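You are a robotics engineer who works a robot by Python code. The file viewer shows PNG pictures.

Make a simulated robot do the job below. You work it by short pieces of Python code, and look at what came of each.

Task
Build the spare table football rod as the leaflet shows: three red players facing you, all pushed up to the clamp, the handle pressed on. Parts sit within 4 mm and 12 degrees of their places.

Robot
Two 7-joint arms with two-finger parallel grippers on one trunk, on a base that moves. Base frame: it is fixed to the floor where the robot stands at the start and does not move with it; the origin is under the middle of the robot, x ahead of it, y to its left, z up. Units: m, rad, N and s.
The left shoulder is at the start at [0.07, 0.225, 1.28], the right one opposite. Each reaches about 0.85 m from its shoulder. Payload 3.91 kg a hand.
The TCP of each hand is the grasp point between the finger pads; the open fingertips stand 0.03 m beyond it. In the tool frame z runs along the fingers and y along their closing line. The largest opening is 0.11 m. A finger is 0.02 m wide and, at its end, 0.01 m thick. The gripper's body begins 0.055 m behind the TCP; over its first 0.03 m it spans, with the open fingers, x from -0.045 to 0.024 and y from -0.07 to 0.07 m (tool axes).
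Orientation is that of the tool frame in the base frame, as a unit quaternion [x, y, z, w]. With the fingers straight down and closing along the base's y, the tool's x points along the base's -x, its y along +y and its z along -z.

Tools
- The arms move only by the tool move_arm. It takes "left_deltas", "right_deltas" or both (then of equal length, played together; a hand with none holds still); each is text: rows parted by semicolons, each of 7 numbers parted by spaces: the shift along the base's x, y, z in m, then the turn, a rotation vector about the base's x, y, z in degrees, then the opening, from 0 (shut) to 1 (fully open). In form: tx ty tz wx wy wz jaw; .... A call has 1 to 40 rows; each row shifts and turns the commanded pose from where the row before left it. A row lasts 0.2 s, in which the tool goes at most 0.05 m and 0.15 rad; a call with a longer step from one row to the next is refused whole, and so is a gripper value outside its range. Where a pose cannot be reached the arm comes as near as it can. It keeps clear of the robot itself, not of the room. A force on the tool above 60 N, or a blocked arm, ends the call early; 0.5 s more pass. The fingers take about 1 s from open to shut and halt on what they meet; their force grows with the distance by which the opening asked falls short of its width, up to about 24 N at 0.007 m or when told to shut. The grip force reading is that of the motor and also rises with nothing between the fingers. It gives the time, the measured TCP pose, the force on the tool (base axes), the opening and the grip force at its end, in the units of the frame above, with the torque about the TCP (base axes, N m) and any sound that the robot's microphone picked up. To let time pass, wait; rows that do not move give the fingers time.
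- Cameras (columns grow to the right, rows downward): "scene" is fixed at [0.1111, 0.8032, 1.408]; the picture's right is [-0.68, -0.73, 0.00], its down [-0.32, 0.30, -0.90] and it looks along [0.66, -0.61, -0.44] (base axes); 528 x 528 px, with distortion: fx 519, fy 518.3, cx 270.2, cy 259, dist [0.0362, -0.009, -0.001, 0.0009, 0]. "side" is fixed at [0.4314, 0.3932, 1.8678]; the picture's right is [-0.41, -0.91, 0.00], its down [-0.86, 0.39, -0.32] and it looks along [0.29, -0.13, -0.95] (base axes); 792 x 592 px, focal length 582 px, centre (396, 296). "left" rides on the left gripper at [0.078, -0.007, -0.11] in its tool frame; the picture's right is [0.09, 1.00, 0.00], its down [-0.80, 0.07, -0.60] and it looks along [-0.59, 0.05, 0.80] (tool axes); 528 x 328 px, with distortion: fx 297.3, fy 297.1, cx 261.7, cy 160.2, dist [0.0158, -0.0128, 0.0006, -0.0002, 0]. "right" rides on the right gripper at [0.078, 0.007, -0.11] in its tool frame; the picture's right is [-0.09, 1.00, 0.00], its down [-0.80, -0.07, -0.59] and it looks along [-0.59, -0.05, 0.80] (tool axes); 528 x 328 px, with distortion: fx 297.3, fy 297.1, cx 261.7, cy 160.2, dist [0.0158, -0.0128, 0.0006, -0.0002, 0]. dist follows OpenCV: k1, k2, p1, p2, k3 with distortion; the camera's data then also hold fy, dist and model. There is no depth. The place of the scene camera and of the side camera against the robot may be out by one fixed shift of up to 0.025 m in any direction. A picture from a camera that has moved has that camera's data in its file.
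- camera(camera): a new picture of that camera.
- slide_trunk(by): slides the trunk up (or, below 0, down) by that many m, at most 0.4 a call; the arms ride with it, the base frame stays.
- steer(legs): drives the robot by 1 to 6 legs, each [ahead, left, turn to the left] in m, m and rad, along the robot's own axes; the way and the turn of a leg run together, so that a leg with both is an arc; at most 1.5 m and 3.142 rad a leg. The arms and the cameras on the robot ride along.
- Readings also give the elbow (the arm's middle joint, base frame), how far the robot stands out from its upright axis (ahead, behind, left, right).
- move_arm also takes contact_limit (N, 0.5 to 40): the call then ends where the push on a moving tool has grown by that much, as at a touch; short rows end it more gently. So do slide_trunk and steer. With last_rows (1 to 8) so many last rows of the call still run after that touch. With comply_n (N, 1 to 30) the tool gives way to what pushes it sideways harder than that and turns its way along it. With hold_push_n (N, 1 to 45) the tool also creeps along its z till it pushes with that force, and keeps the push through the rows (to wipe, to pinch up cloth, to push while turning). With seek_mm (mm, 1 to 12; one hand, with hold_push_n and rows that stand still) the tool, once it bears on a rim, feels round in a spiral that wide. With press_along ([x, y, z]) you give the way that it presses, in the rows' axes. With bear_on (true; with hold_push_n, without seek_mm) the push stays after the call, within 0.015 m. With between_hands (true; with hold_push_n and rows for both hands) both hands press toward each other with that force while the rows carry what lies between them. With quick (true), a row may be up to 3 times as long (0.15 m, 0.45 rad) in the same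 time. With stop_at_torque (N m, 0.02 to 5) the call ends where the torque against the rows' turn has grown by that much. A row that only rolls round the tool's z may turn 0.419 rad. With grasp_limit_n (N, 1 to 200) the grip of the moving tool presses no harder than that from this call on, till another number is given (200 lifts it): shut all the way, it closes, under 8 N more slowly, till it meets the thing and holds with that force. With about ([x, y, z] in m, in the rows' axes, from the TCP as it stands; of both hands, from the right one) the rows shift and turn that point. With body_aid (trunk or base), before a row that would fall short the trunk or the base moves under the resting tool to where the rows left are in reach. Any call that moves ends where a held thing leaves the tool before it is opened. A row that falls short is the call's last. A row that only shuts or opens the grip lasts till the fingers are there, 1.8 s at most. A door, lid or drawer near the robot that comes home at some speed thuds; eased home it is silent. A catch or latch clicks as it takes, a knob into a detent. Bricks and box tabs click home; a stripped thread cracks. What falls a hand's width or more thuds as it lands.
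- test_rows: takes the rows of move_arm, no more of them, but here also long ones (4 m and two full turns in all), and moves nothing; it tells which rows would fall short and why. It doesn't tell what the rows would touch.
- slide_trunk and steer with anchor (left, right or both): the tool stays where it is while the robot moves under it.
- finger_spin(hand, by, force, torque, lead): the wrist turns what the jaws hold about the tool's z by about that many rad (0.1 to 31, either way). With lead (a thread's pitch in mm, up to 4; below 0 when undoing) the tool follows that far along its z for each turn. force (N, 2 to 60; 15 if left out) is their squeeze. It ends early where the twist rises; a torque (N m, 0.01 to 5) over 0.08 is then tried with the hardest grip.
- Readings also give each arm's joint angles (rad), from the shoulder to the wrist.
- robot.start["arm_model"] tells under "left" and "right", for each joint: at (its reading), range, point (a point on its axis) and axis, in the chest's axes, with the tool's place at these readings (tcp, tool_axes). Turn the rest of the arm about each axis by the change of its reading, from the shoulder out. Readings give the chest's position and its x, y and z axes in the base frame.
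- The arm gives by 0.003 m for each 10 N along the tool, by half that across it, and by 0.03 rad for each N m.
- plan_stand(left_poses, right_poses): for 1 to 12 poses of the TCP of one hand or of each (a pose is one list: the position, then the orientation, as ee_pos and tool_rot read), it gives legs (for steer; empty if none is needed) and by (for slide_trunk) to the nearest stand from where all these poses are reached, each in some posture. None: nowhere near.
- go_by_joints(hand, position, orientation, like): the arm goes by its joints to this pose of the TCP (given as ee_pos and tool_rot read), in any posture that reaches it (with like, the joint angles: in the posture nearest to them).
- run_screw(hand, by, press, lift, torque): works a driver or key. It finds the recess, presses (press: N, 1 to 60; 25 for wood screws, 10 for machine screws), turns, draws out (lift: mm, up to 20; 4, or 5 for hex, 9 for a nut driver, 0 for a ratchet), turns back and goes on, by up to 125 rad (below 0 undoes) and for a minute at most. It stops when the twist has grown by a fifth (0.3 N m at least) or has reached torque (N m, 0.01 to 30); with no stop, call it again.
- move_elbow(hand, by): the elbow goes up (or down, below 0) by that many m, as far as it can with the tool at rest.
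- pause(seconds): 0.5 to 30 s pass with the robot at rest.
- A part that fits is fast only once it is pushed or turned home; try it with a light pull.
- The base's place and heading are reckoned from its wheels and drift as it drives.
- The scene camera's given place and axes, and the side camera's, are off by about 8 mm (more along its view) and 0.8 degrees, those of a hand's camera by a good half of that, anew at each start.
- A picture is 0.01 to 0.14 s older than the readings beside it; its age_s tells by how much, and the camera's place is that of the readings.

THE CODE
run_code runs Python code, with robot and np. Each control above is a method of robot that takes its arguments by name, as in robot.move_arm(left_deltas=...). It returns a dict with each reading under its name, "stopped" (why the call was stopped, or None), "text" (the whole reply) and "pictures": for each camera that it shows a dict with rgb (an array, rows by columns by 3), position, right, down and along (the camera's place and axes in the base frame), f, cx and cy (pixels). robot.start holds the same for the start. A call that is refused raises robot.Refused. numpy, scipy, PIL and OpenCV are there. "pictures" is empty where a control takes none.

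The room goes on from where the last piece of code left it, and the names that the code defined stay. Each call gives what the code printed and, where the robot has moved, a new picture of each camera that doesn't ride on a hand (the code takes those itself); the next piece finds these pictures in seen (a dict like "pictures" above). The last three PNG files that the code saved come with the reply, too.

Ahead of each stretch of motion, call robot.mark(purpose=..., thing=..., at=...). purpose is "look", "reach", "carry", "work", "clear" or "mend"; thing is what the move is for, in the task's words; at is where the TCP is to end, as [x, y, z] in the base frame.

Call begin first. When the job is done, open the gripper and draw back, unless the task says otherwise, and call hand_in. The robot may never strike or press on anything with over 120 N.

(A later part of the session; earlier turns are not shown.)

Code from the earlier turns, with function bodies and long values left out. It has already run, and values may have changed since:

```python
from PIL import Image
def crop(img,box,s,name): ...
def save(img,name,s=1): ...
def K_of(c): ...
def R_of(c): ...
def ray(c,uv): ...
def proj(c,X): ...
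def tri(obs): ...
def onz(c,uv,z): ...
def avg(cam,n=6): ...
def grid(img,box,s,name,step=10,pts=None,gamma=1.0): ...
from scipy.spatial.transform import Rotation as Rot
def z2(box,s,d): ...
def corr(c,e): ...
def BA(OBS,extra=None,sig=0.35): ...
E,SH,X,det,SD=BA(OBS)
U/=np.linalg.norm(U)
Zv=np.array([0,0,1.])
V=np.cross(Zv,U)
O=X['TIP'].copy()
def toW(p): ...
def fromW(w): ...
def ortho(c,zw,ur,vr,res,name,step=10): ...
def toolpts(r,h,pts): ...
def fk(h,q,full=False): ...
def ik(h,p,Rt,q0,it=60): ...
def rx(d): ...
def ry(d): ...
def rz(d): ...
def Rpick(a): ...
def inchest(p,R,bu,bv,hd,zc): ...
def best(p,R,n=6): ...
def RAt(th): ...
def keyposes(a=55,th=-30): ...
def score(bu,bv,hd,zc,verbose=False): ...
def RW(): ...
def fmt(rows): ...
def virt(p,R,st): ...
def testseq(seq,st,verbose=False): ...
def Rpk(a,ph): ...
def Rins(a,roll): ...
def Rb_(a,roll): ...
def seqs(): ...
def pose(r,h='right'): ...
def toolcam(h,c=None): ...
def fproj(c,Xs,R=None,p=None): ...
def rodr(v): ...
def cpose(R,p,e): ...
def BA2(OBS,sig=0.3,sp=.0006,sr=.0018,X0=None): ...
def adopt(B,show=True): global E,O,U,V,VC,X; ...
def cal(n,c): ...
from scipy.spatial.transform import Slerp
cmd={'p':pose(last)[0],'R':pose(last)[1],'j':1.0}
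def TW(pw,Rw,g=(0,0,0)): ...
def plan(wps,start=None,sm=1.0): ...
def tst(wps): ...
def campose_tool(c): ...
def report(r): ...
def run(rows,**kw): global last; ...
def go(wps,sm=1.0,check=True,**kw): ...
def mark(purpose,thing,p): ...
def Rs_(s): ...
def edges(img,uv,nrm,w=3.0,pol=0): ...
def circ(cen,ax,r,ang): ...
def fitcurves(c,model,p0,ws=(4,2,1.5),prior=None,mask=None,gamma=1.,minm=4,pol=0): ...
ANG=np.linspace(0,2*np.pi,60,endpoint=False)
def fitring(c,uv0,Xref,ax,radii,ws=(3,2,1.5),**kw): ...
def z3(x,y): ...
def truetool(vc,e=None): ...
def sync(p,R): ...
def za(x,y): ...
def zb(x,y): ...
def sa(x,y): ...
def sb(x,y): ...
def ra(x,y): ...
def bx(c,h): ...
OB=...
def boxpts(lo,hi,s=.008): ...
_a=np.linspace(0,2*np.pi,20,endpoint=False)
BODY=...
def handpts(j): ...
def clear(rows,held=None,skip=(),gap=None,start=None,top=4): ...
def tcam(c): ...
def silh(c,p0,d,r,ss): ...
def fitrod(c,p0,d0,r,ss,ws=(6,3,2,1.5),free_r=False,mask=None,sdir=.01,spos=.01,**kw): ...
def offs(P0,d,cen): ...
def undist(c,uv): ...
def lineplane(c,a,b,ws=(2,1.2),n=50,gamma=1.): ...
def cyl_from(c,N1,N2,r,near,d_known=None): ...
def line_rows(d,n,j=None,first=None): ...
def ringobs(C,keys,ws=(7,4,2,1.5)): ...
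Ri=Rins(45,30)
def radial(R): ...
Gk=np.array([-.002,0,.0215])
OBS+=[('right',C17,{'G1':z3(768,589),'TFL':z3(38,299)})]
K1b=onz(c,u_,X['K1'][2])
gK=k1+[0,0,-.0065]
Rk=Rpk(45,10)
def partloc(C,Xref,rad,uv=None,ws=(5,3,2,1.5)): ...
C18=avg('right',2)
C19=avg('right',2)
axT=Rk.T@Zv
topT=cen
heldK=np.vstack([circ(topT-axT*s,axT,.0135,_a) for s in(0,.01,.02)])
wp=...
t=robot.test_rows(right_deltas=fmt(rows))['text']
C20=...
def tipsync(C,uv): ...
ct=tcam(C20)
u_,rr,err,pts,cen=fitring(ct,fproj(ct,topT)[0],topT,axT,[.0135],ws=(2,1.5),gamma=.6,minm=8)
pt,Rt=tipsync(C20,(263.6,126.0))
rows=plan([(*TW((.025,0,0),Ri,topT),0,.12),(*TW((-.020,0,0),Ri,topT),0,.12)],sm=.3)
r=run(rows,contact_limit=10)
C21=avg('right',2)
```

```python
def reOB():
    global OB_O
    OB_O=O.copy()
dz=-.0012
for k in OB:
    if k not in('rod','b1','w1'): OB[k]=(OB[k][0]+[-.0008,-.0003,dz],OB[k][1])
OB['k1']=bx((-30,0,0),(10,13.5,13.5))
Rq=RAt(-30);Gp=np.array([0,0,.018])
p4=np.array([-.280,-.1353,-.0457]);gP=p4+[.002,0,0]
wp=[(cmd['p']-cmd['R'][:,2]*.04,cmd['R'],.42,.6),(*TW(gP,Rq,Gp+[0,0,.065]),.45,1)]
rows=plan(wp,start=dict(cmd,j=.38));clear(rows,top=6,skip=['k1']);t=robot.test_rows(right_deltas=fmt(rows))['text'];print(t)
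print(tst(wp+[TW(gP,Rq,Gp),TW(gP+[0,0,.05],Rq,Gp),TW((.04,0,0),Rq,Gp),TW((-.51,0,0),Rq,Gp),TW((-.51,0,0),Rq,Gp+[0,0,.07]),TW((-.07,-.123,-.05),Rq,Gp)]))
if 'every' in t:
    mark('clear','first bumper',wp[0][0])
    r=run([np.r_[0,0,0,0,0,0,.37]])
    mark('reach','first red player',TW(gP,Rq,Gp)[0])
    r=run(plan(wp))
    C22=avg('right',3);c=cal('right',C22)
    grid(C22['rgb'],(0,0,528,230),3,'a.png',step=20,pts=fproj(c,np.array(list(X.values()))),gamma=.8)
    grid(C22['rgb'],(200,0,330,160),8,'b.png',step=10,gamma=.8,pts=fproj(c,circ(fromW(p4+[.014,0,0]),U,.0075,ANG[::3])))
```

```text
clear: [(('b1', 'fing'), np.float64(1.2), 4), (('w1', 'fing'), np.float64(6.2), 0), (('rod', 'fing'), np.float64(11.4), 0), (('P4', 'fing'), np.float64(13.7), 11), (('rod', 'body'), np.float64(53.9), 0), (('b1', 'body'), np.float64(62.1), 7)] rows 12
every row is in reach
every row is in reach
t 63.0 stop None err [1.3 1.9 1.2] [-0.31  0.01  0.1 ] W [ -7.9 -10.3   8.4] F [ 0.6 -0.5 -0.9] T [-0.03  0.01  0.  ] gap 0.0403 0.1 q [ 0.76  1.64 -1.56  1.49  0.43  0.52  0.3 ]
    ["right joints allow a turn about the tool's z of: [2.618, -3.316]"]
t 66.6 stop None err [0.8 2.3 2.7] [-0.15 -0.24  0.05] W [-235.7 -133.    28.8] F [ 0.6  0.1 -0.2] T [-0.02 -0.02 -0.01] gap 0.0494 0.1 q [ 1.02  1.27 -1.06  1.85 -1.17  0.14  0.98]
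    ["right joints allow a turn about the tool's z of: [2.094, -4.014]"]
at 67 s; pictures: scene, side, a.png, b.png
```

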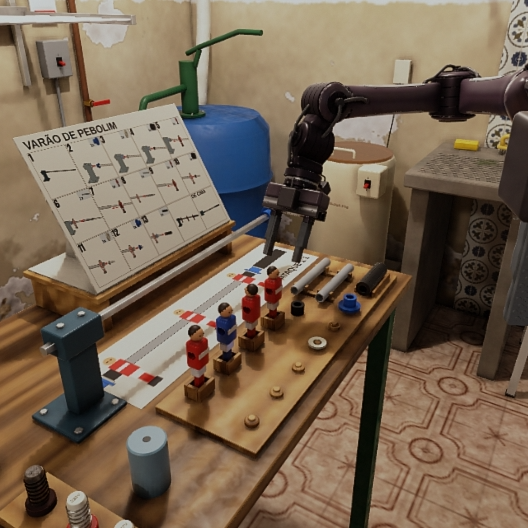

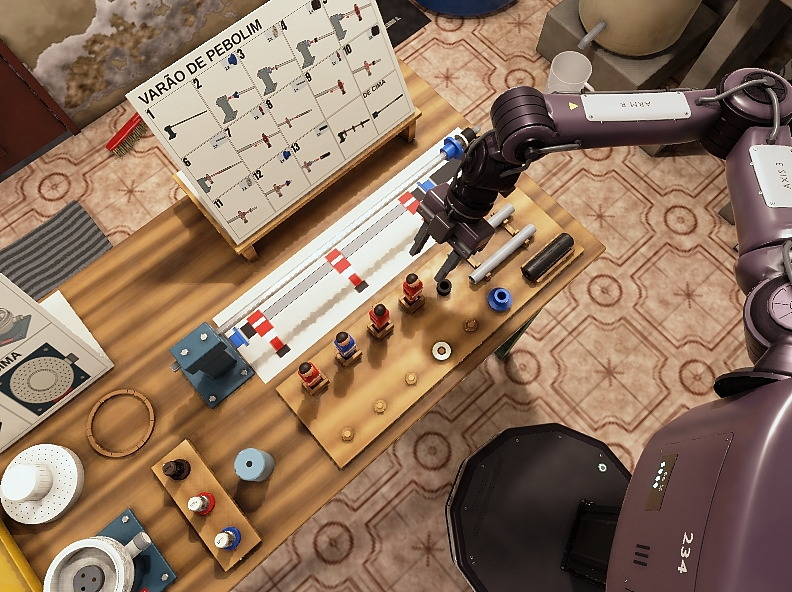

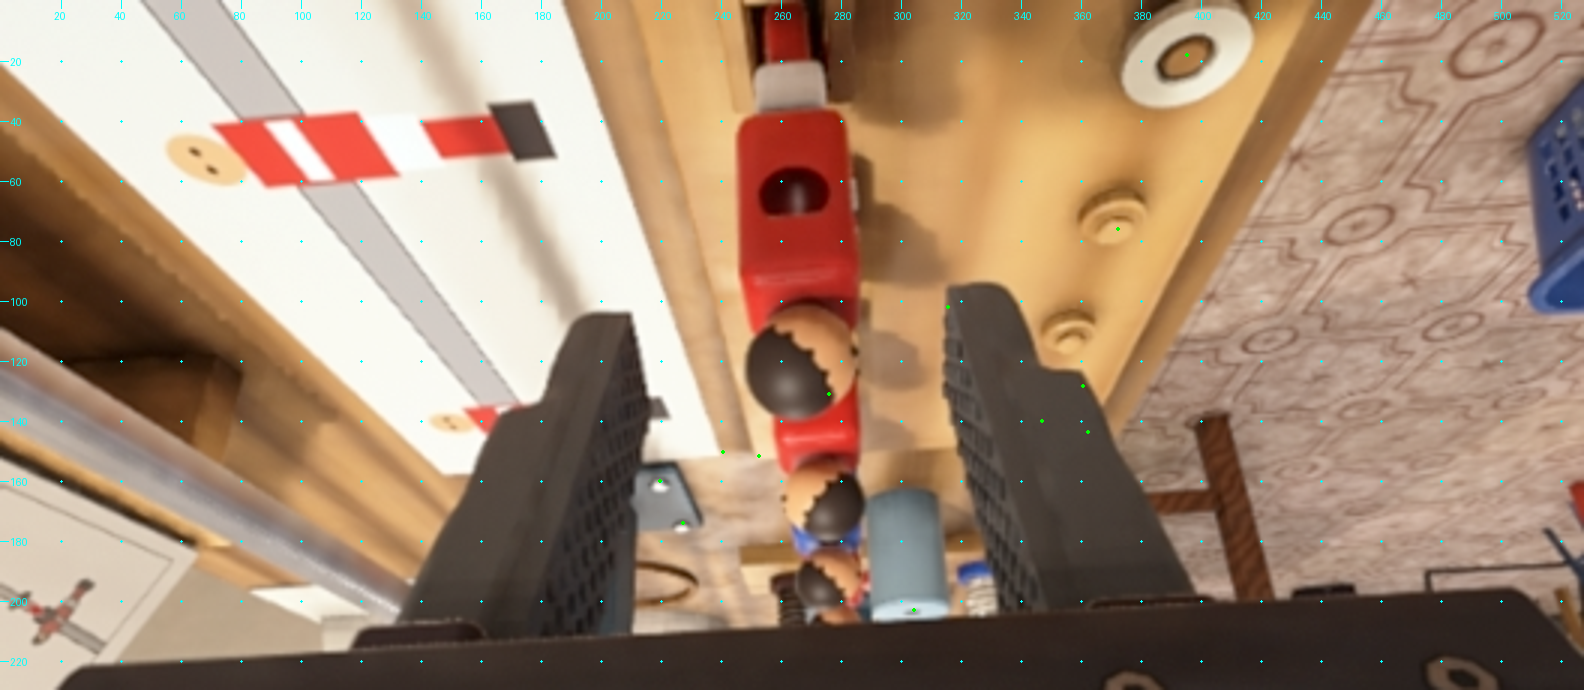

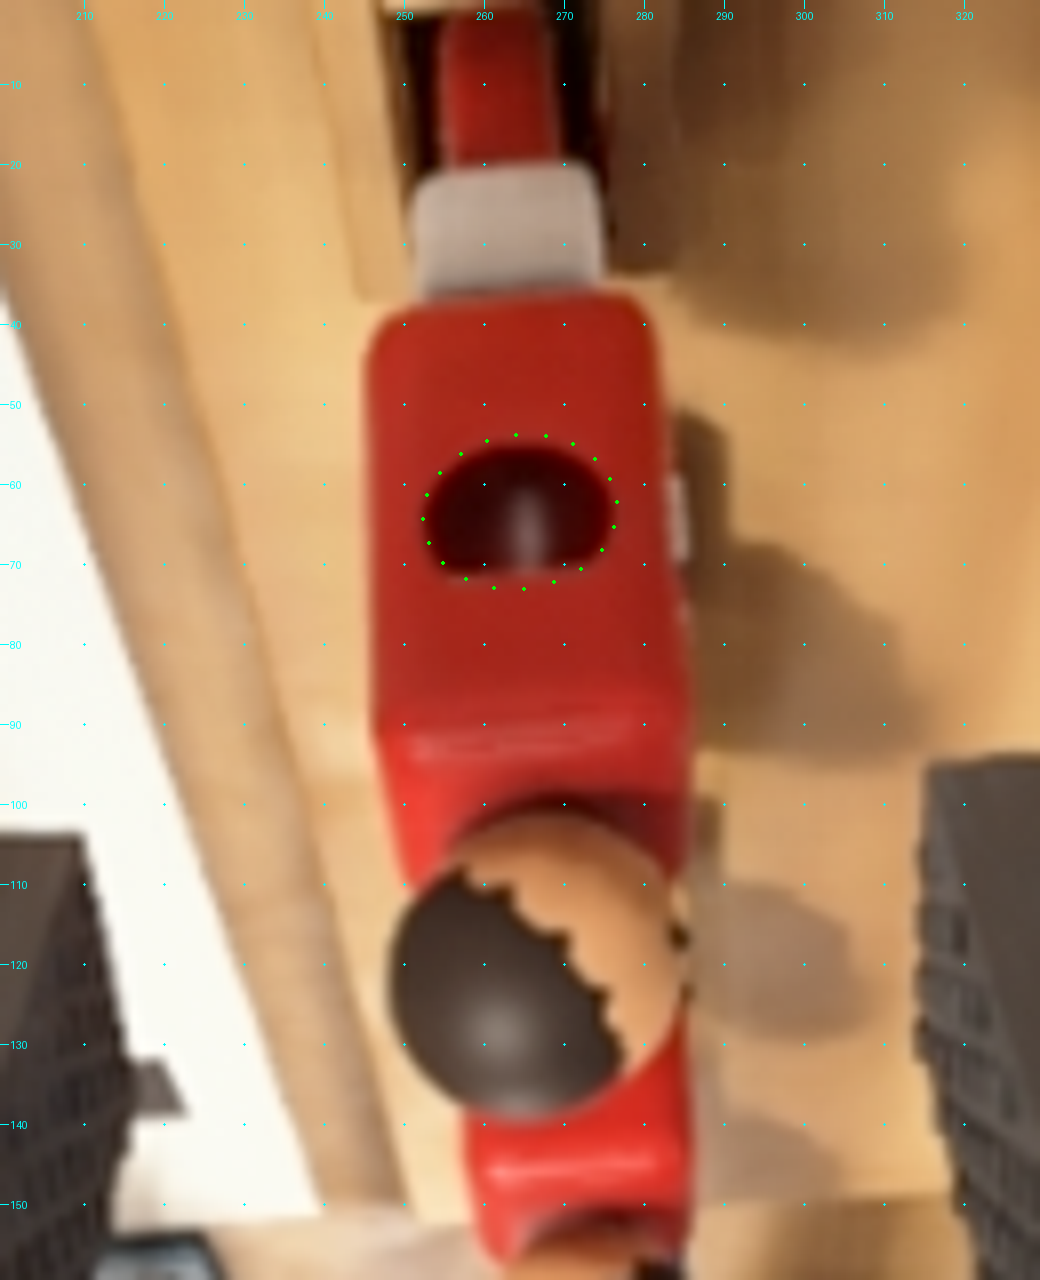

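```python
def Dshape(cen,ax,up,r,h,eps=0):
    s=np.cross(ax,up);a0=np.arccos(np.clip(h/r,-1,1))
    an=np.linspace(a0+.15,2*np.pi-a0-.15,50)+eps
    arc=cen+r*(np.cos(an)[:,None]*up+np.sin(an)[:,None]*s)
    w=r*np.sin(a0)*.75;fl=cen+h*up+(np.linspace(-w,w,14)+eps*.01)[:,None]*s
    return np.vstack([arc,fl])
def fitD(c,cen0,ax,up,r=.00735,h=.0058,ws=(4,2,1.5),uv0=None,**kw):
    if uv0 is not None:
        o_,v=ray(c,uv0);cen0=o_+v*((cen0-o_)@ax)/(v@ax)
    s=np.cross(ax,up)
    def model(p): 
        cen=cen0+p[0]*s+p[1]*up
        return Dshape(cen,ax,up,p[2],p[3]),Dshape(cen,ax,up,p[2],p[3],.01)
    p,err,uv,tg=fitcurves(c,model,[0,0,r,h],ws,prior=lambda q:[(q[2]-r)/.001,(q[3]-h)/.001],**kw)
    return cen0+p[0]*s+p[1]*up,p[2:],err,uv
o,allp=ringobs(C22,['W2'],ws=(3,2,1.5))
o.update(G1=z3(1118,230),BFR=z3(659,486),BFL=z3(682,527),CY=z3(913,611))
OBS+=[('right',C22,o)]
B=BA2(OBS,X0=X,sp=.0008,sr=.0018);adopt(B,False);print(B['det'][-3],B['vn'][-1]*1000,O,U,E['right'])
c=VC[-1]
cen,rh,err,pts=fitD(c,fromW(p4+[.014,0,0]),U,Zv);print(toW(cen)*1000,rh,err)
cen1,rh1,err1,pts1=fitD(VC[0],fromW(p4+[-.014,0,0]),U,Zv,ws=(2,1.5,1));print('scene',toW(cen1)*1000,rh1,err1)
cen2,rh2,err2,pts2=fitD(VC[4],fromW(p4+[-.014,0,0]),U,Zv,ws=(2,1.5,1));print('c1',toW(cen2)*1000,rh2,err2)
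print('tray',toW(X['TFL'])*1000)
grid(C22['rgb'],(240,30,290,100),12,'b.png',step=10,gamma=.8,pts=np.vstack([pts,fproj(c,np.array([cen+a*V*.0118+b*Zv for a in(-1,1) for b in np.linspace(-.025,.02,10)]))]))
```

```text
W2 [-0.4  1.6] [0.0162] 0.08
('right', {'W2': [0.1, -0.1], 'G1': [-0.3, 0.2], 'BFR': [0.1, -0.3], 'BFL': [0.1, -0.1], 'CY': [0.0, 0.2]}) [-0.2045 -0.5232  0.28    1.2171  0.701   0.4967] [0.9291 0.0139 0.984 ] [ 0.2892 -0.9573  0.    ] [ 0.0005  0.0009  0.0081 -0.0097 -0.0094 -0.0042]
[-266.     -135.0895  -45.8666] [0.0073 0.0051] 0.053007309541507175
scene [-294.     -133.541   -44.6574] [0.008  0.0043] 0.12239263042912188
c1 [-294.     -134.9218  -45.8689] [0.0072 0.0051] 0.06764054768310568
tray [-564.0119 -274.7377 -125.895 ]
at 67 s; pictures: b.png
```

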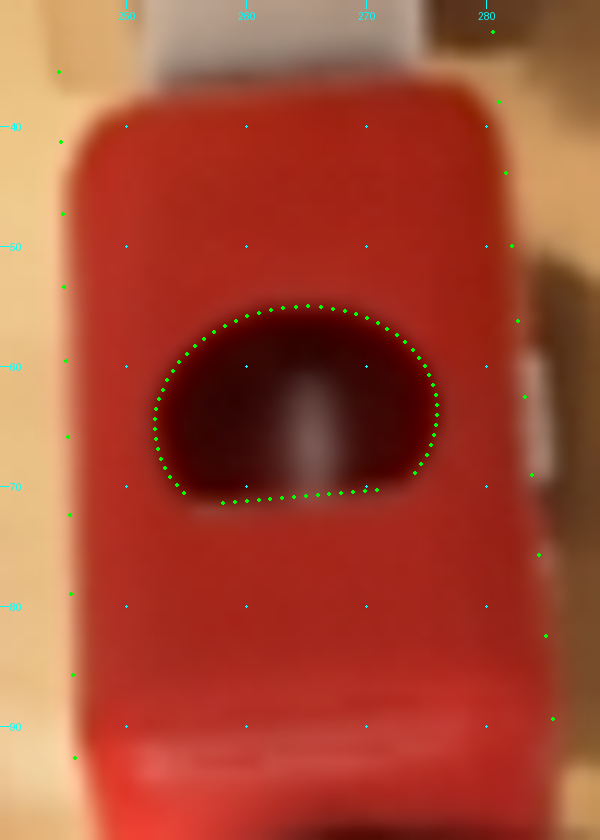

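```python
pt,Rt=truetool(VC[-1]);print('true-cmd',RW().T@(pt-cmd['p'])*1000);sync(pt,Rt)
p4=np.array([-.280,-.13505,-.0459]);gP=p4+[.002,0,0]
r=go([(*TW(gP,Rq,Gp),.36,.45)],sm=.7)
C23=avg('right',2);ct=tcam(C23)
uT=Rq.T@np.array([1.,0,0]);zT=Rq.T@Zv
bT0=Gp+uT*.012
cen,rh,err,pts=fitD(ct,bT0,uT,zT,h=.0051);print('bore off (W mm)',Rq@(cen-bT0)*1000,rh,err)
grid(C23['rgb'],(200,40,330,210),6,'a.png',step=10,gamma=.8,pts=pts)
```

```text
true-cmd [1.2537 1.5905 0.8809]
t 67.9 stop None err [0.6 1.2 1.4] [-0.05 -0.09 -0.3 ] W [-268.4 -133.8  -28.9] F [ 0.1  0.3 -0.8] T [ 0.01 -0.04  0.01] gap 0.0405 0.1 q [ 0.95  1.16 -1.11  1.78 -1.07  0.04  0.96]
    ["right joints allow a turn about the tool's z of: [2.094, -4.014]"]
bore off (W mm) [ 0.     -0.0116  0.8734] [0.0073 0.0053] 0.09802065252385392
at 68 s; pictures: scene, side, a.png
```

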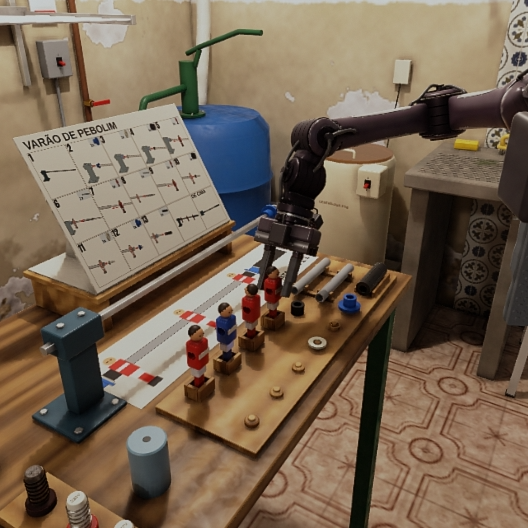

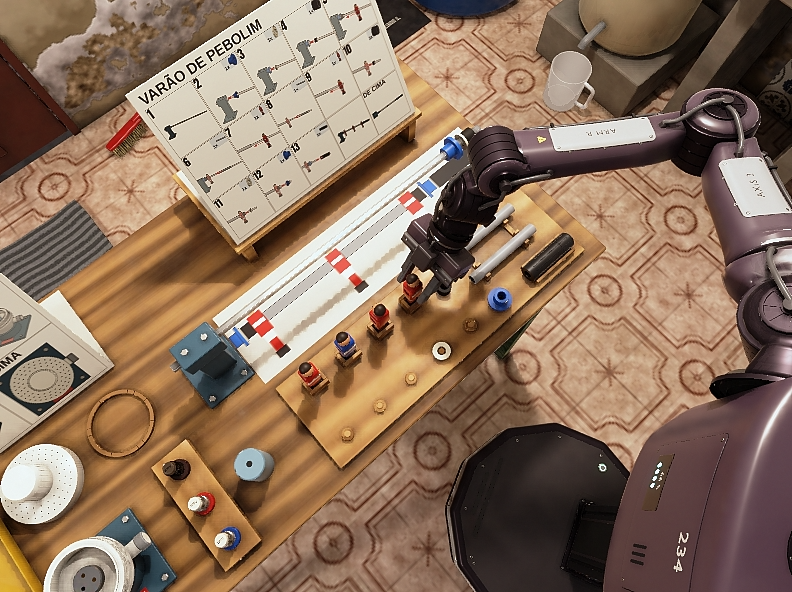

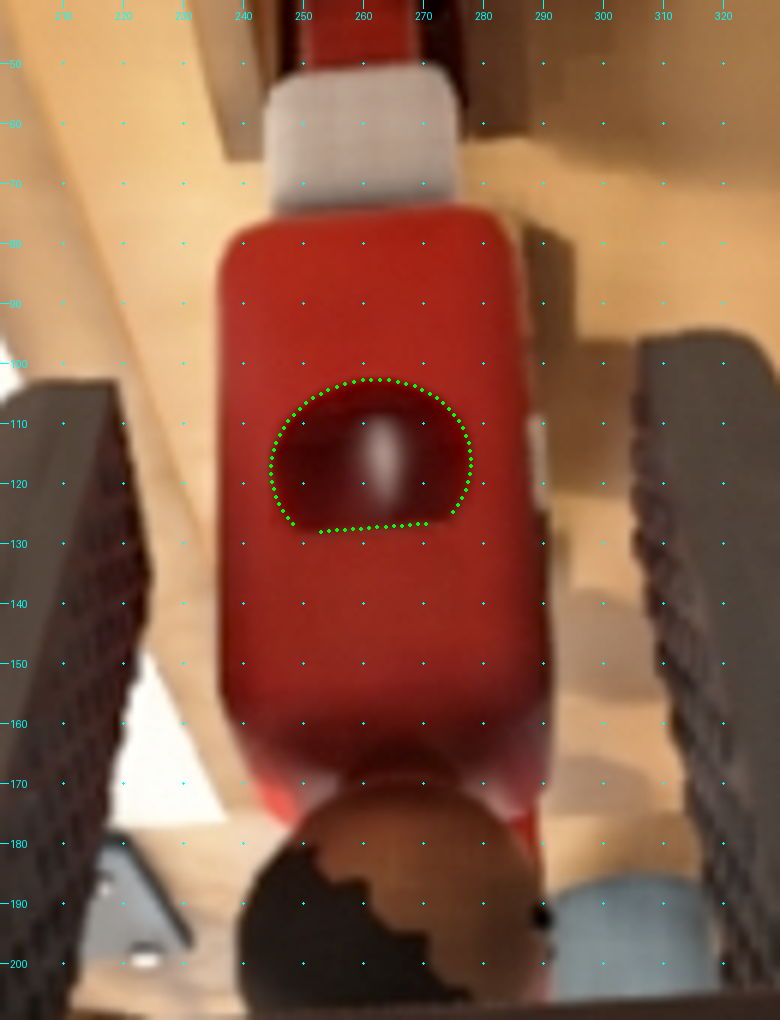

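```python
def clear(rows,held=None,skip=(),gap=None,start=None,top=4,frm=0):
    s=start or cmd;p,R=s['p'].copy(),s['R'].copy();res={}
    for i,w in enumerate(rows):
        for f in(.5,1.):
            pp=p+w[:3]*f;RR=Rot.from_rotvec(np.radians(w[3:6])*f).as_matrix()@R
            if i<frm: continue
            for nm,pts in(('body',BODY),('fing',handpts(w[6] if gap is None else gap/.11)),('held',held)):
                if pts is None: continue
                Wp=(pp+pts@RR.T-O)@RW()
                for k,(c_,h_) in OB.items():
                    if k in skip: continue
                    q=np.abs(Wp-c_)-h_;d=(np.linalg.norm(np.maximum(q,0),axis=1)+np.minimum(q.max(1),0)).min()
                    if d<res.get((k,nm),(9,))[0]: res[(k,nm)]=(d,i)
        p,R=pp,RR
    L=sorted(res.items(),key=lambda x:x[1][0])
    print('clear:',[(k,round(float(v[0])*1000,1),v[1]) for k,v in L[:top]],'rows',len(rows));return L[0][1][0]
def reach_ok(rows):
    t=robot.test_rows(right_deltas=fmt(rows[:40]))['text']
    if 'every' not in t: print(t)
    return 'every' in t
r=run([np.r_[0,0,0,0,0,0,0]])
C24=avg('right',2);ct=tcam(C24)
boreT,rh,err,pts=fitD(ct,cen,uT,zT,h=.0052);print('bore off (W mm)',Rq@(boreT-bT0)*1000,rh,err)
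def heldP(boreT,uT,zT):
    vT=np.cross(zT,uT);b=boxpts((-.028,-.012,-.08),(0,.012,.045),.007);return boreT+b@np.array([uT,vT,zT])
hp=heldP(boreT,uT,zT);OB.pop('P4')
wp=[(cmd['p']+[0,0,.04],cmd['R'],0,.4),(*TW((.01,-.075,.036),Rq,boreT),0,1),(*TW((.04,-.025,.036),Rq,boreT),0,.7)]
rows=plan(wp);m=clear(rows,hp,gap=.023,top=6,frm=3)
if m>.005 and reach_ok(rows) and .02<r['right_finger_gap']<.027:
    mark('carry','first red player',TW((-.497,0,0),Rq,boreT)[0])
    r=run(rows)
    C25=avg('right',3);c=cal('right',C25)
    grid(C25['rgb'],(180,30,320,170),9,'b.png',step=10,gamma=.8,pts=fproj(c,circ(O,U,.0047,ANG[::3])))
```

```text
t 68.7 stop None err [0.8 1.2 1.7] [-0.21 -0.07 -0.26] W [-268.2 -133.9  -28.6] F [ 0.4  0.7 -0.2] T [-0.02  0.01  0.02] gap 0.0245 24.1 q [ 0.95  1.16 -1.11  1.78 -1.08  0.04  0.96]
    ["right joints allow a turn about the tool's z of: [2.094, -4.014]"]
bore off (W mm) [-0.     -0.1565  0.6287] [0.0072 0.0053] 0.13258358622948607
clear: [(('s4', 'held'), 13.1, 3), (('rod', 'held'), 13.4, 12), (('K2', 'held'), 24.6, 3), (('rod', 'fing'), 24.8, 11), (('S1', 'held'), 25.4, 5), (('k1', 'held'), 27.2, 11)] rows 13
t 72.9 stop None err [-0.3  0.2  1.8] [-0.17 -0.08 -0.1 ] W [ 36.7 -24.6  52.8] F [0.8 0.7 0. ] T [-0.01 -0.03 -0.03] gap 0.0245 24.1 q [ 1.85  1.3  -2.    0.94 -1.43  0.68  0.1 ]
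    ["right joints allow a turn about the tool's z of: [2.793, -3.142]"]
at 73 s; pictures: scene, side, b.png
```

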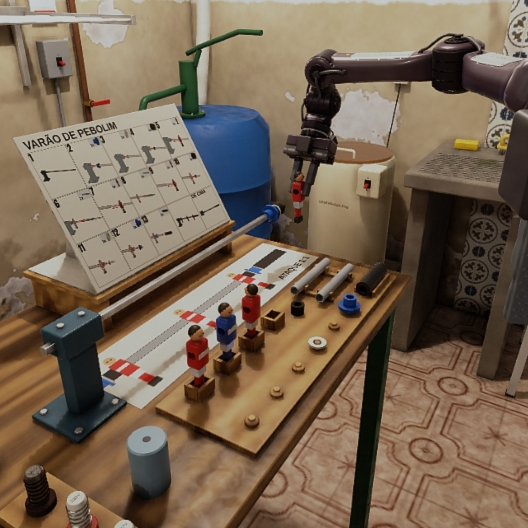

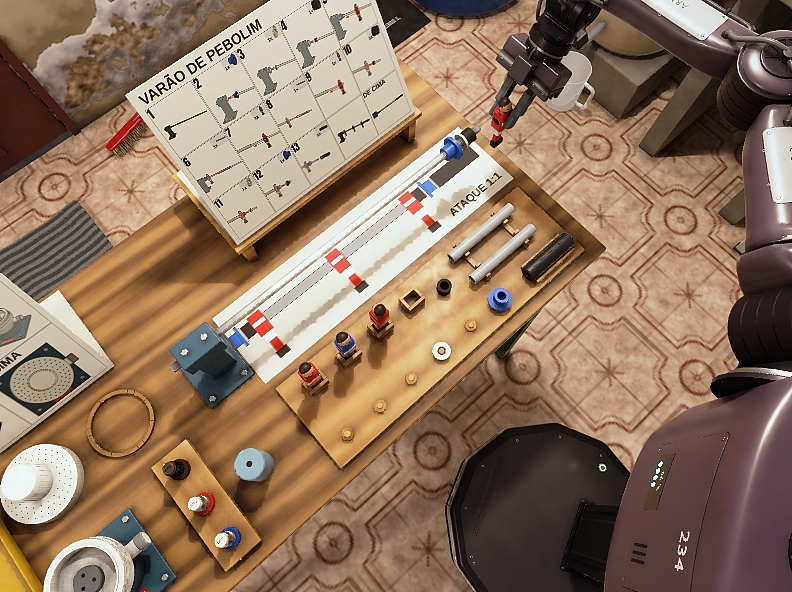

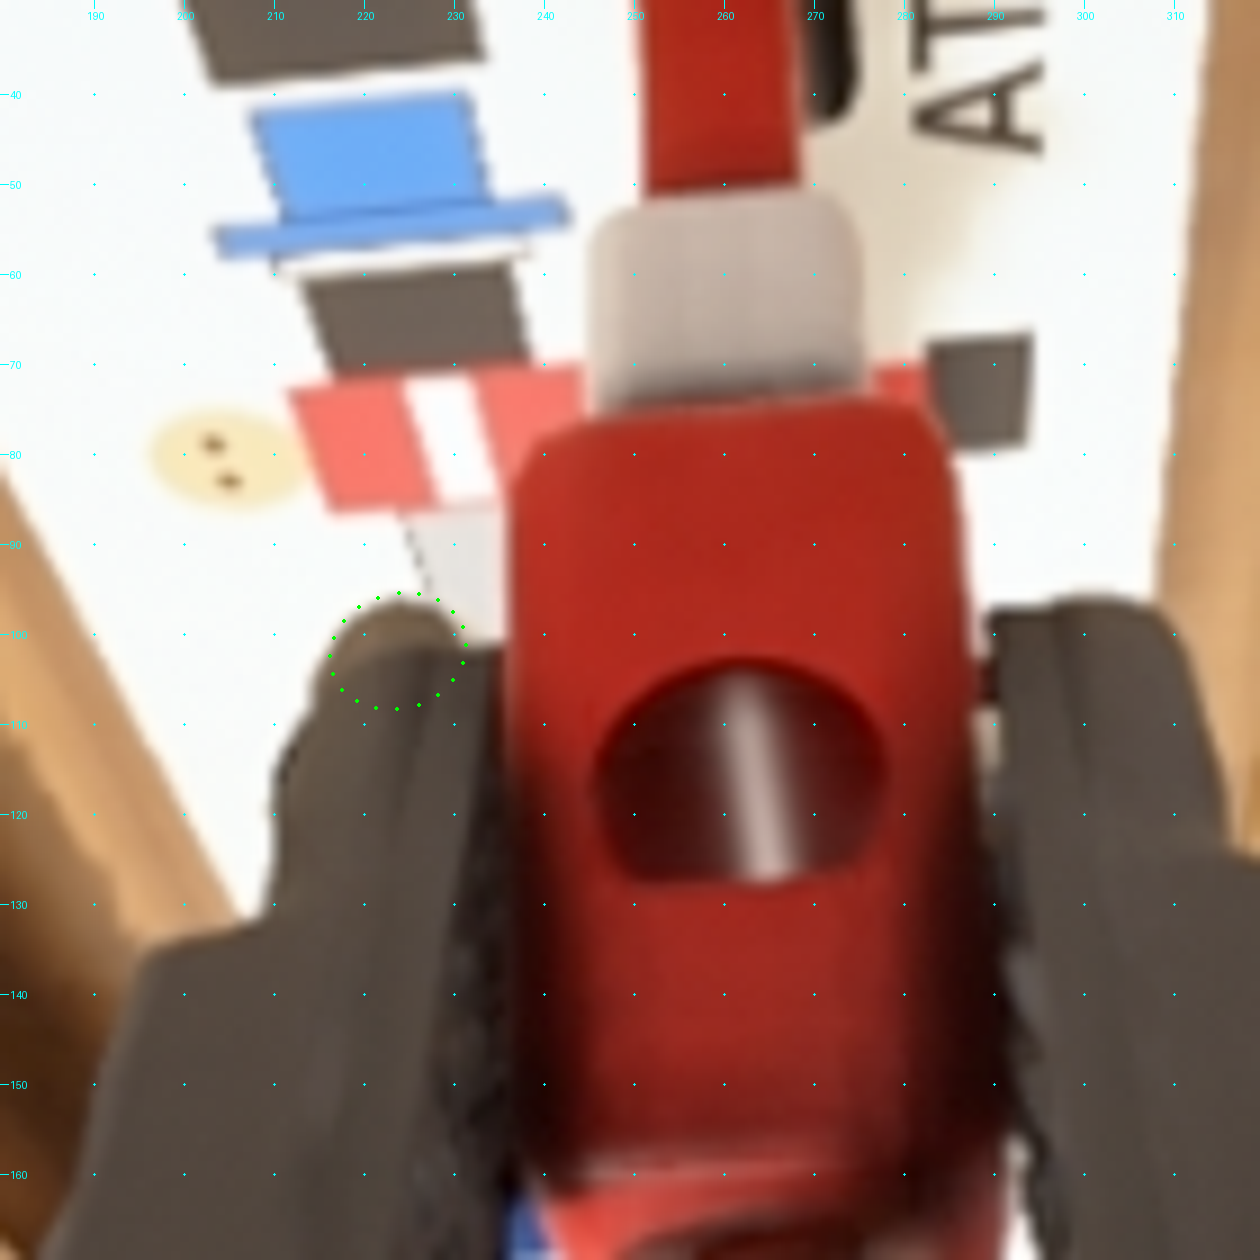

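```python
ct=tcam(C25)
b2,rh,err,pts=fitD(ct,boreT,uT,zT,h=.0052,ws=(2,1.5));print('bore moved',Rq@(b2-boreT)*1000,rh,err);boreT=(boreT+b2)/2
pt,Rt=tipsync(C25,(223.4,102.6));sync(pt,Rt)
rows=plan([(*TW((.036,0,0),Rq,boreT),0,.4)],sm=.6);clear(rows,hp,gap=.0245)
r=run(rows)
C26=avg('right',2);c=cal('right',C26);pt,Rt=truetool(c);print('cam-cmd',(RW().T@(pt-cmd['p'])*1000).round(1))
r=run(line_rows(-U*.046,9),contact_limit=12)
C27=avg('right',2)
a=grid(C26['rgb'],(200,40,330,200),6,None,step=10,gamma=.8);b=grid(C27['rgb'],(200,40,330,200),6,None,step=10,gamma=.8)
w=Image.new('RGB',(a.width*2,a.height));w.paste(a,(0,0));w.paste(b,(a.width,0));w.save('a.png')
```

```text
bore moved [-0.     -0.0144  0.0087] [0.0072 0.0055] 0.09894172106888263
tip seen-pred [0.  0.2 0.6] true-cmd [-0.5 -0.5  0.2] [-0.12  0.07 -0.31]
clear: [(('rod', 'held'), 8.0, 3), (('rod', 'fing'), 10.0, 2), (('k1', 'held'), 28.0, 3), (('k1', 'fing'), 29.3, 3)] rows 4
t 74.1 stop None err [1.2 0.9 1.7] [ 0.14 -0.02  0.08] W [34.2  1.  16.7] F [ 0.2  0.3 -0.3] T [ 0.    0.   -0.04] gap 0.0245 24.0 q [ 1.77  1.17 -2.14  0.79 -1.27  0.85  0.12]
    ["right joints allow a turn about the tool's z of: [2.967, -3.316]"]
cam-cmd [0.3 0.2 2.5]
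t 76.4 stop None err [-1.4 -0.5  1.4] [ 0.27 -0.06 -0.05] W [-14.4  -0.3  16.4] F [1.5 1.9 3.4] T [-0.01  0.   -0.04] gap 0.0245 23.8 q [ 1.75  1.21 -2.02  0.97 -1.22  0.72  0.28]
    ["right joints allow a turn about the tool's z of: [2.793, -3.491]"]
at 76 s; pictures: scene, side, a.png
```

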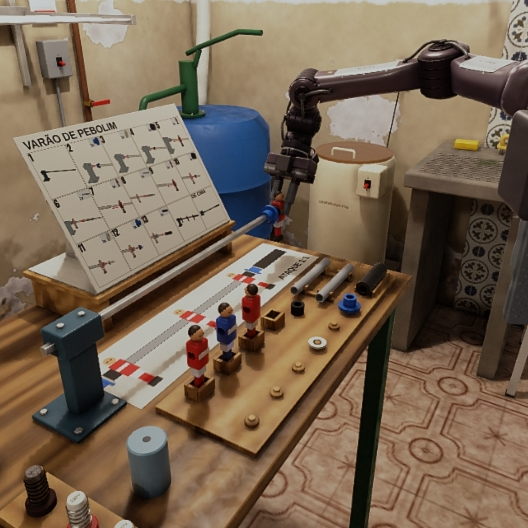

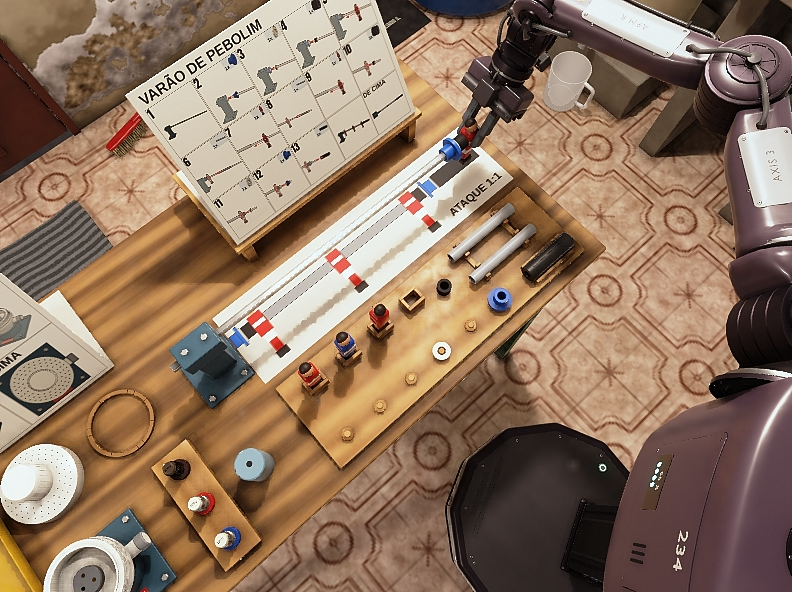

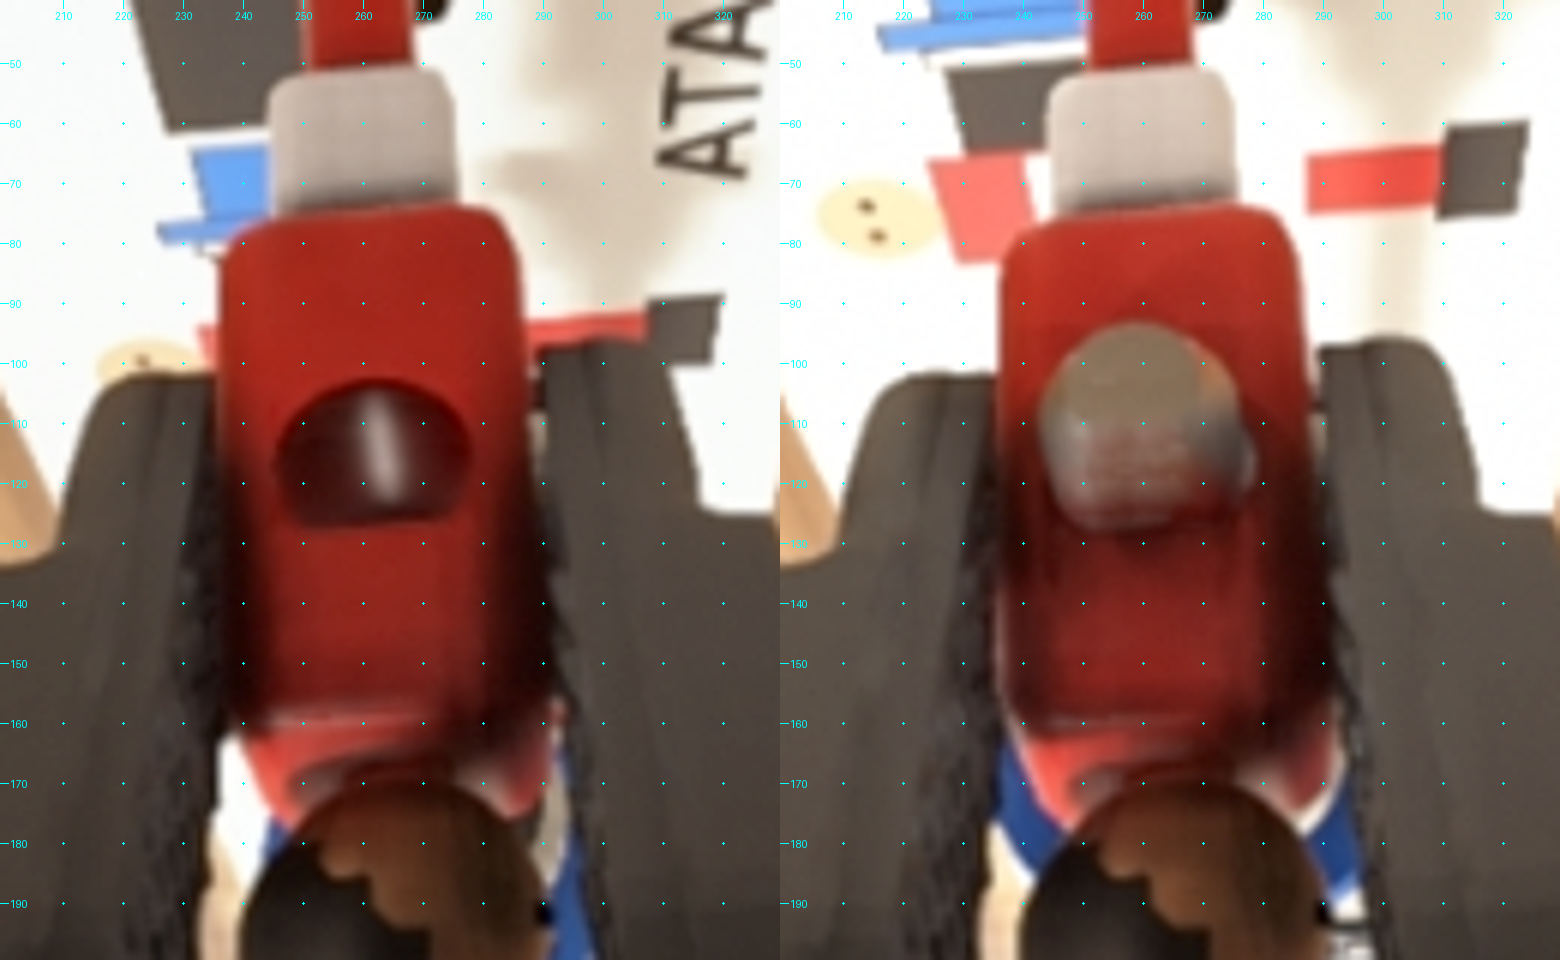

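```python
print(toW(X['PFL'])*1000,toW(cmd['p']+cmd['R']@boreT)*1000)
p1=cmd['p']+V*.0003+Zv*.0006
rows=plan([(p1-U*.01,cmd['R'],0,.35),(p1-U*.22,cmd['R'],0,.45)],sm=1.)
if reach_ok(rows): r=run(rows)
C28=avg('right',2)
grid(C28['rgb'],(100,0,430,220),3,'a.png',step=20,gamma=.8)
```

```text
[-573.5461  -75.7737 -133.6862] [-10.   0.  -0.]
t 79.9 stop None err [-0.8  0.7  1.1] [ 0.19 -0.13 -0.03] W [-233.8    1.1   16.7] F [-0.6 -1.  -0.5] T [-0.02 -0.01  0.02] gap 0.0245 24.0 q [ 1.61  0.98 -1.79  1.23 -1.02  0.47  0.8 ]
    ["right joints allow a turn about the tool's z of: [2.443, -4.189]"]
at 80 s; pictures: scene, side, a.png
```

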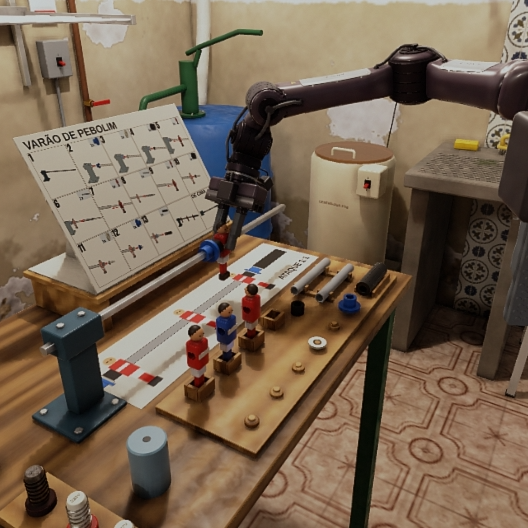

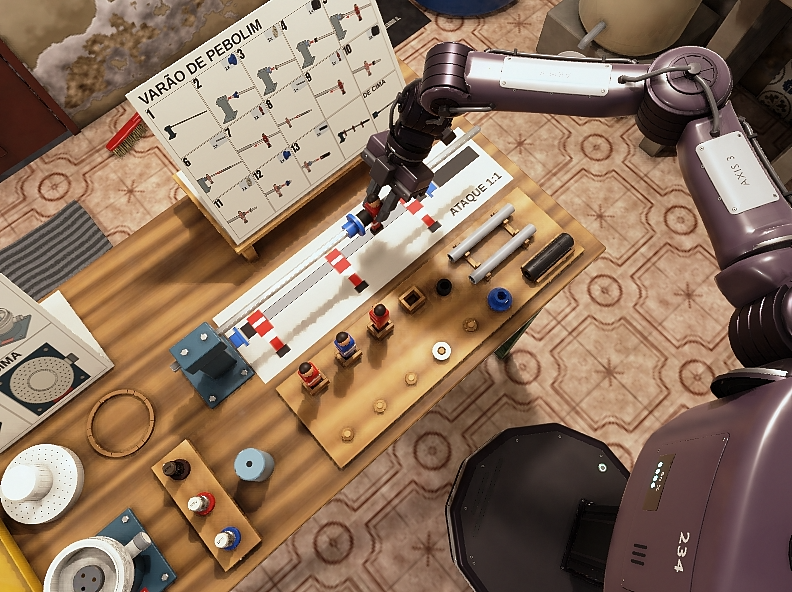

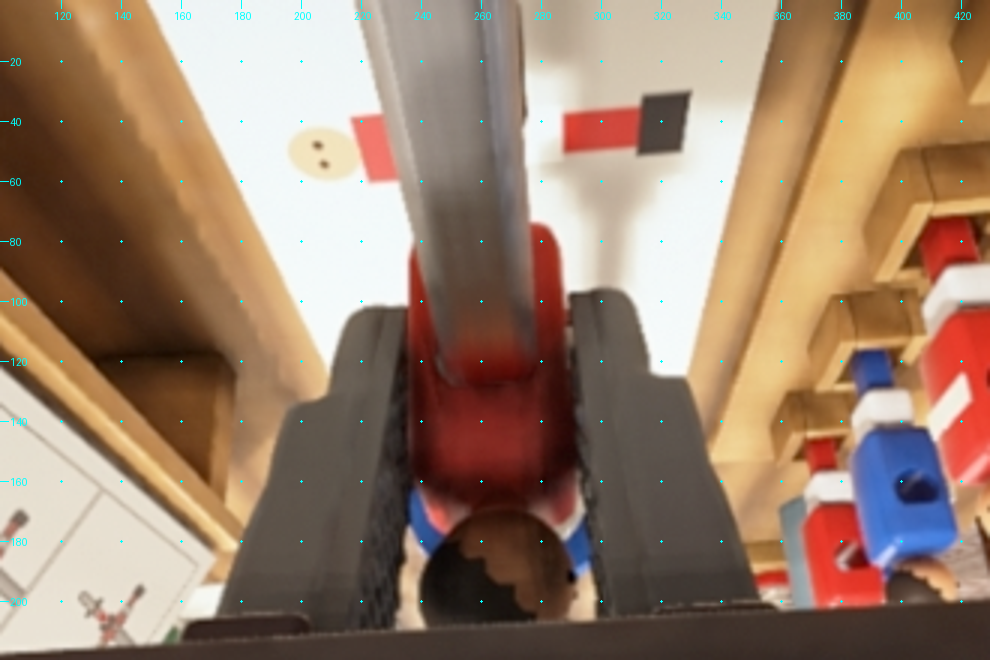

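```python
rows=plan([(cmd['p']-U*.252,cmd['R'],0,.45)],sm=1.)
clear(rows,None,gap=.0245,skip=['rod','b1','w1','k1'])
if reach_ok(rows):
    r=run(rows)
    F0=RW().T@np.array(r['right_wrist_force'])
    if np.linalg.norm(F0)<8:
        r=run(line_rows(-U*.024,8),contact_limit=10)
print('back face by reading',toW(pose(r)[0]+pose(r)[1]@boreT)*1000)
S=avg('side',2);N=avg('scene',2)
a=grid(S['rgb'],(180,270,300,390),7,None,step=10);b=grid(N['rgb'],(60,250,180,370),7,None,step=10,gamma=.7)
w=Image.new('RGB',(a.width*2,a.height));w.paste(a,(0,0));w.paste(b,(a.width,0));w.save('a.png')
```

```text
clear: [(('leaf', 'body'), 59.2, 7), (('clamp', 'fing'), 64.1, 14), (('PB', 'body'), 80.8, 13), (('P3', 'body'), 80.8, 9)] rows 15
t 83.8 stop None err [-1.5 -0.1  1.2] [ 0.43 -0.08 -0.09] W [-486.5    0.4   16.8] F [1.  0.1 0.8] T [-0.03  0.01  0.01] gap 0.0245 24.0 q [ 1.56  0.26 -1.8   0.68 -0.96  0.48  1.02]
    ["right joints allow a turn about the tool's z of: [2.793, -4.712]"]
t 86.0 stop stopped in row 8 (right hand): the force on the tool changed by as much as was asked; the commanded pose now lies on the row's line, as far along as the tool got err [7.5 1.3 1.2] [ 0.06 -0.19 -0.16] W [-501.5    1.7   16.8] F [ 4.5 -2.7  2. ] T [-0.05 -0.    0.03] gap 0.0245 23.8 q [ 1.56  0.17 -1.84  0.55 -0.96  0.54  1.02]
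    ["right joints allow a turn about the tool's z of: [2.269, -4.712]", "stopped in row 8 (right hand): the force on the tool changed by as much as was asked; the commanded pose now lies on the row's line, as far along as the tool got"]
back face by reading [-498.4243    1.5916    1.829 ]
at 86 s; pictures: scene, side, a.png
```

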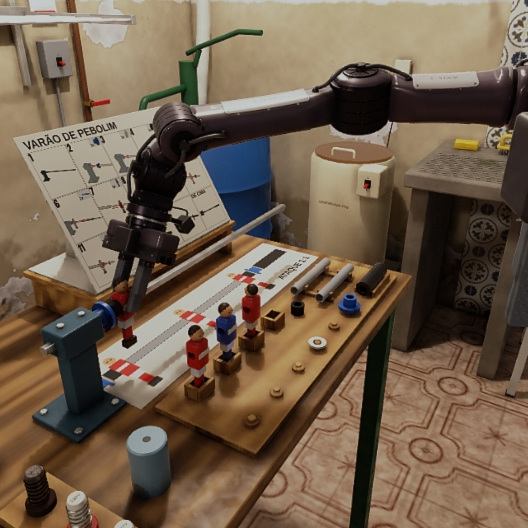

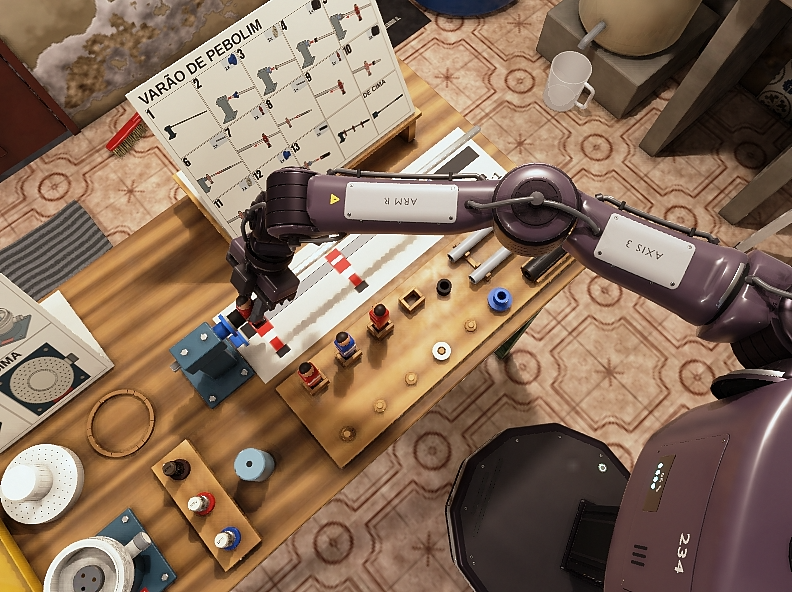

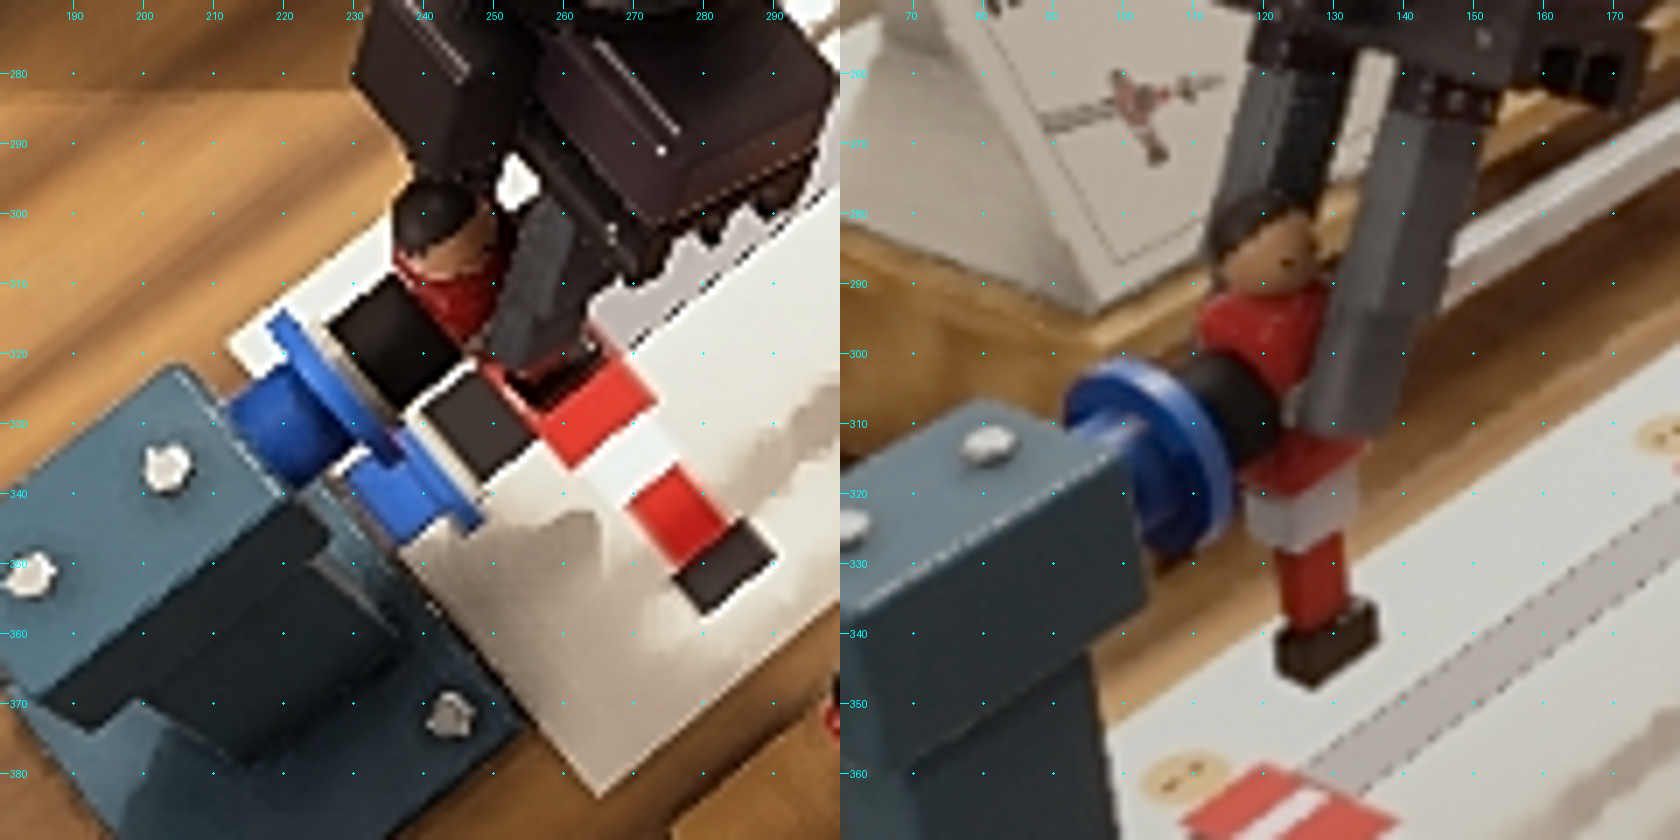

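```python
for k in('b1','w1','k1'): OB.pop(k)
OB['st']=bx((-549,0,0),(24,22,22));OB['p1']=bx((-512,0,-17),(14,12,63))
Gs=np.array([0,0,.021]);gS=np.array([-.108,-.1236,-.1072])
# keep the steady offset of the readings out of the commanded pose
cmd['p']=cmd['p']-np.array([0,0,.0012])
wp=[(cmd['p']-cmd['R'][:,2]*.045,cmd['R'],.4,.6),(*TW((-.27,-.075,.045),Rq,Gs),.4,1),(*TW(gS,Rq,Gs+[0,0,.05]),.38,1)]
rows=plan(wp,start=dict(cmd,j=.38));m=clear(rows,top=6)
if m>.004 and reach_ok(rows):
    mark('clear','first red player',wp[0][0])
    r=run([np.r_[0,0,0,0,0,0,.37]])
    mark('reach','first spacer',TW(gS,Rq,Gs)[0])
    r=run(plan(wp))
    C29=avg('right',3);c=cal('right',C29)
    grid(C29['rgb'],(0,0,528,230),3,'a.png',step=20,pts=np.vstack([fproj(c,np.array(list(X.values()))),fproj(c,silh(c,fromW(gS),U,.01,np.linspace(-.065,.09,20)))]),gamma=.8)
```

```text
clear: [(('st', 'fing'), 1.0, 0), (('p1', 'fing'), 7.2, 0), (('rod', 'fing'), 12.2, 0), (('S1', 'fing'), 23.1, 13), (('S2', 'fing'), 26.5, 13), (('p1', 'body'), 29.2, 0)] rows 14
at 86 s; pictures: none, as the robot has not moved
```

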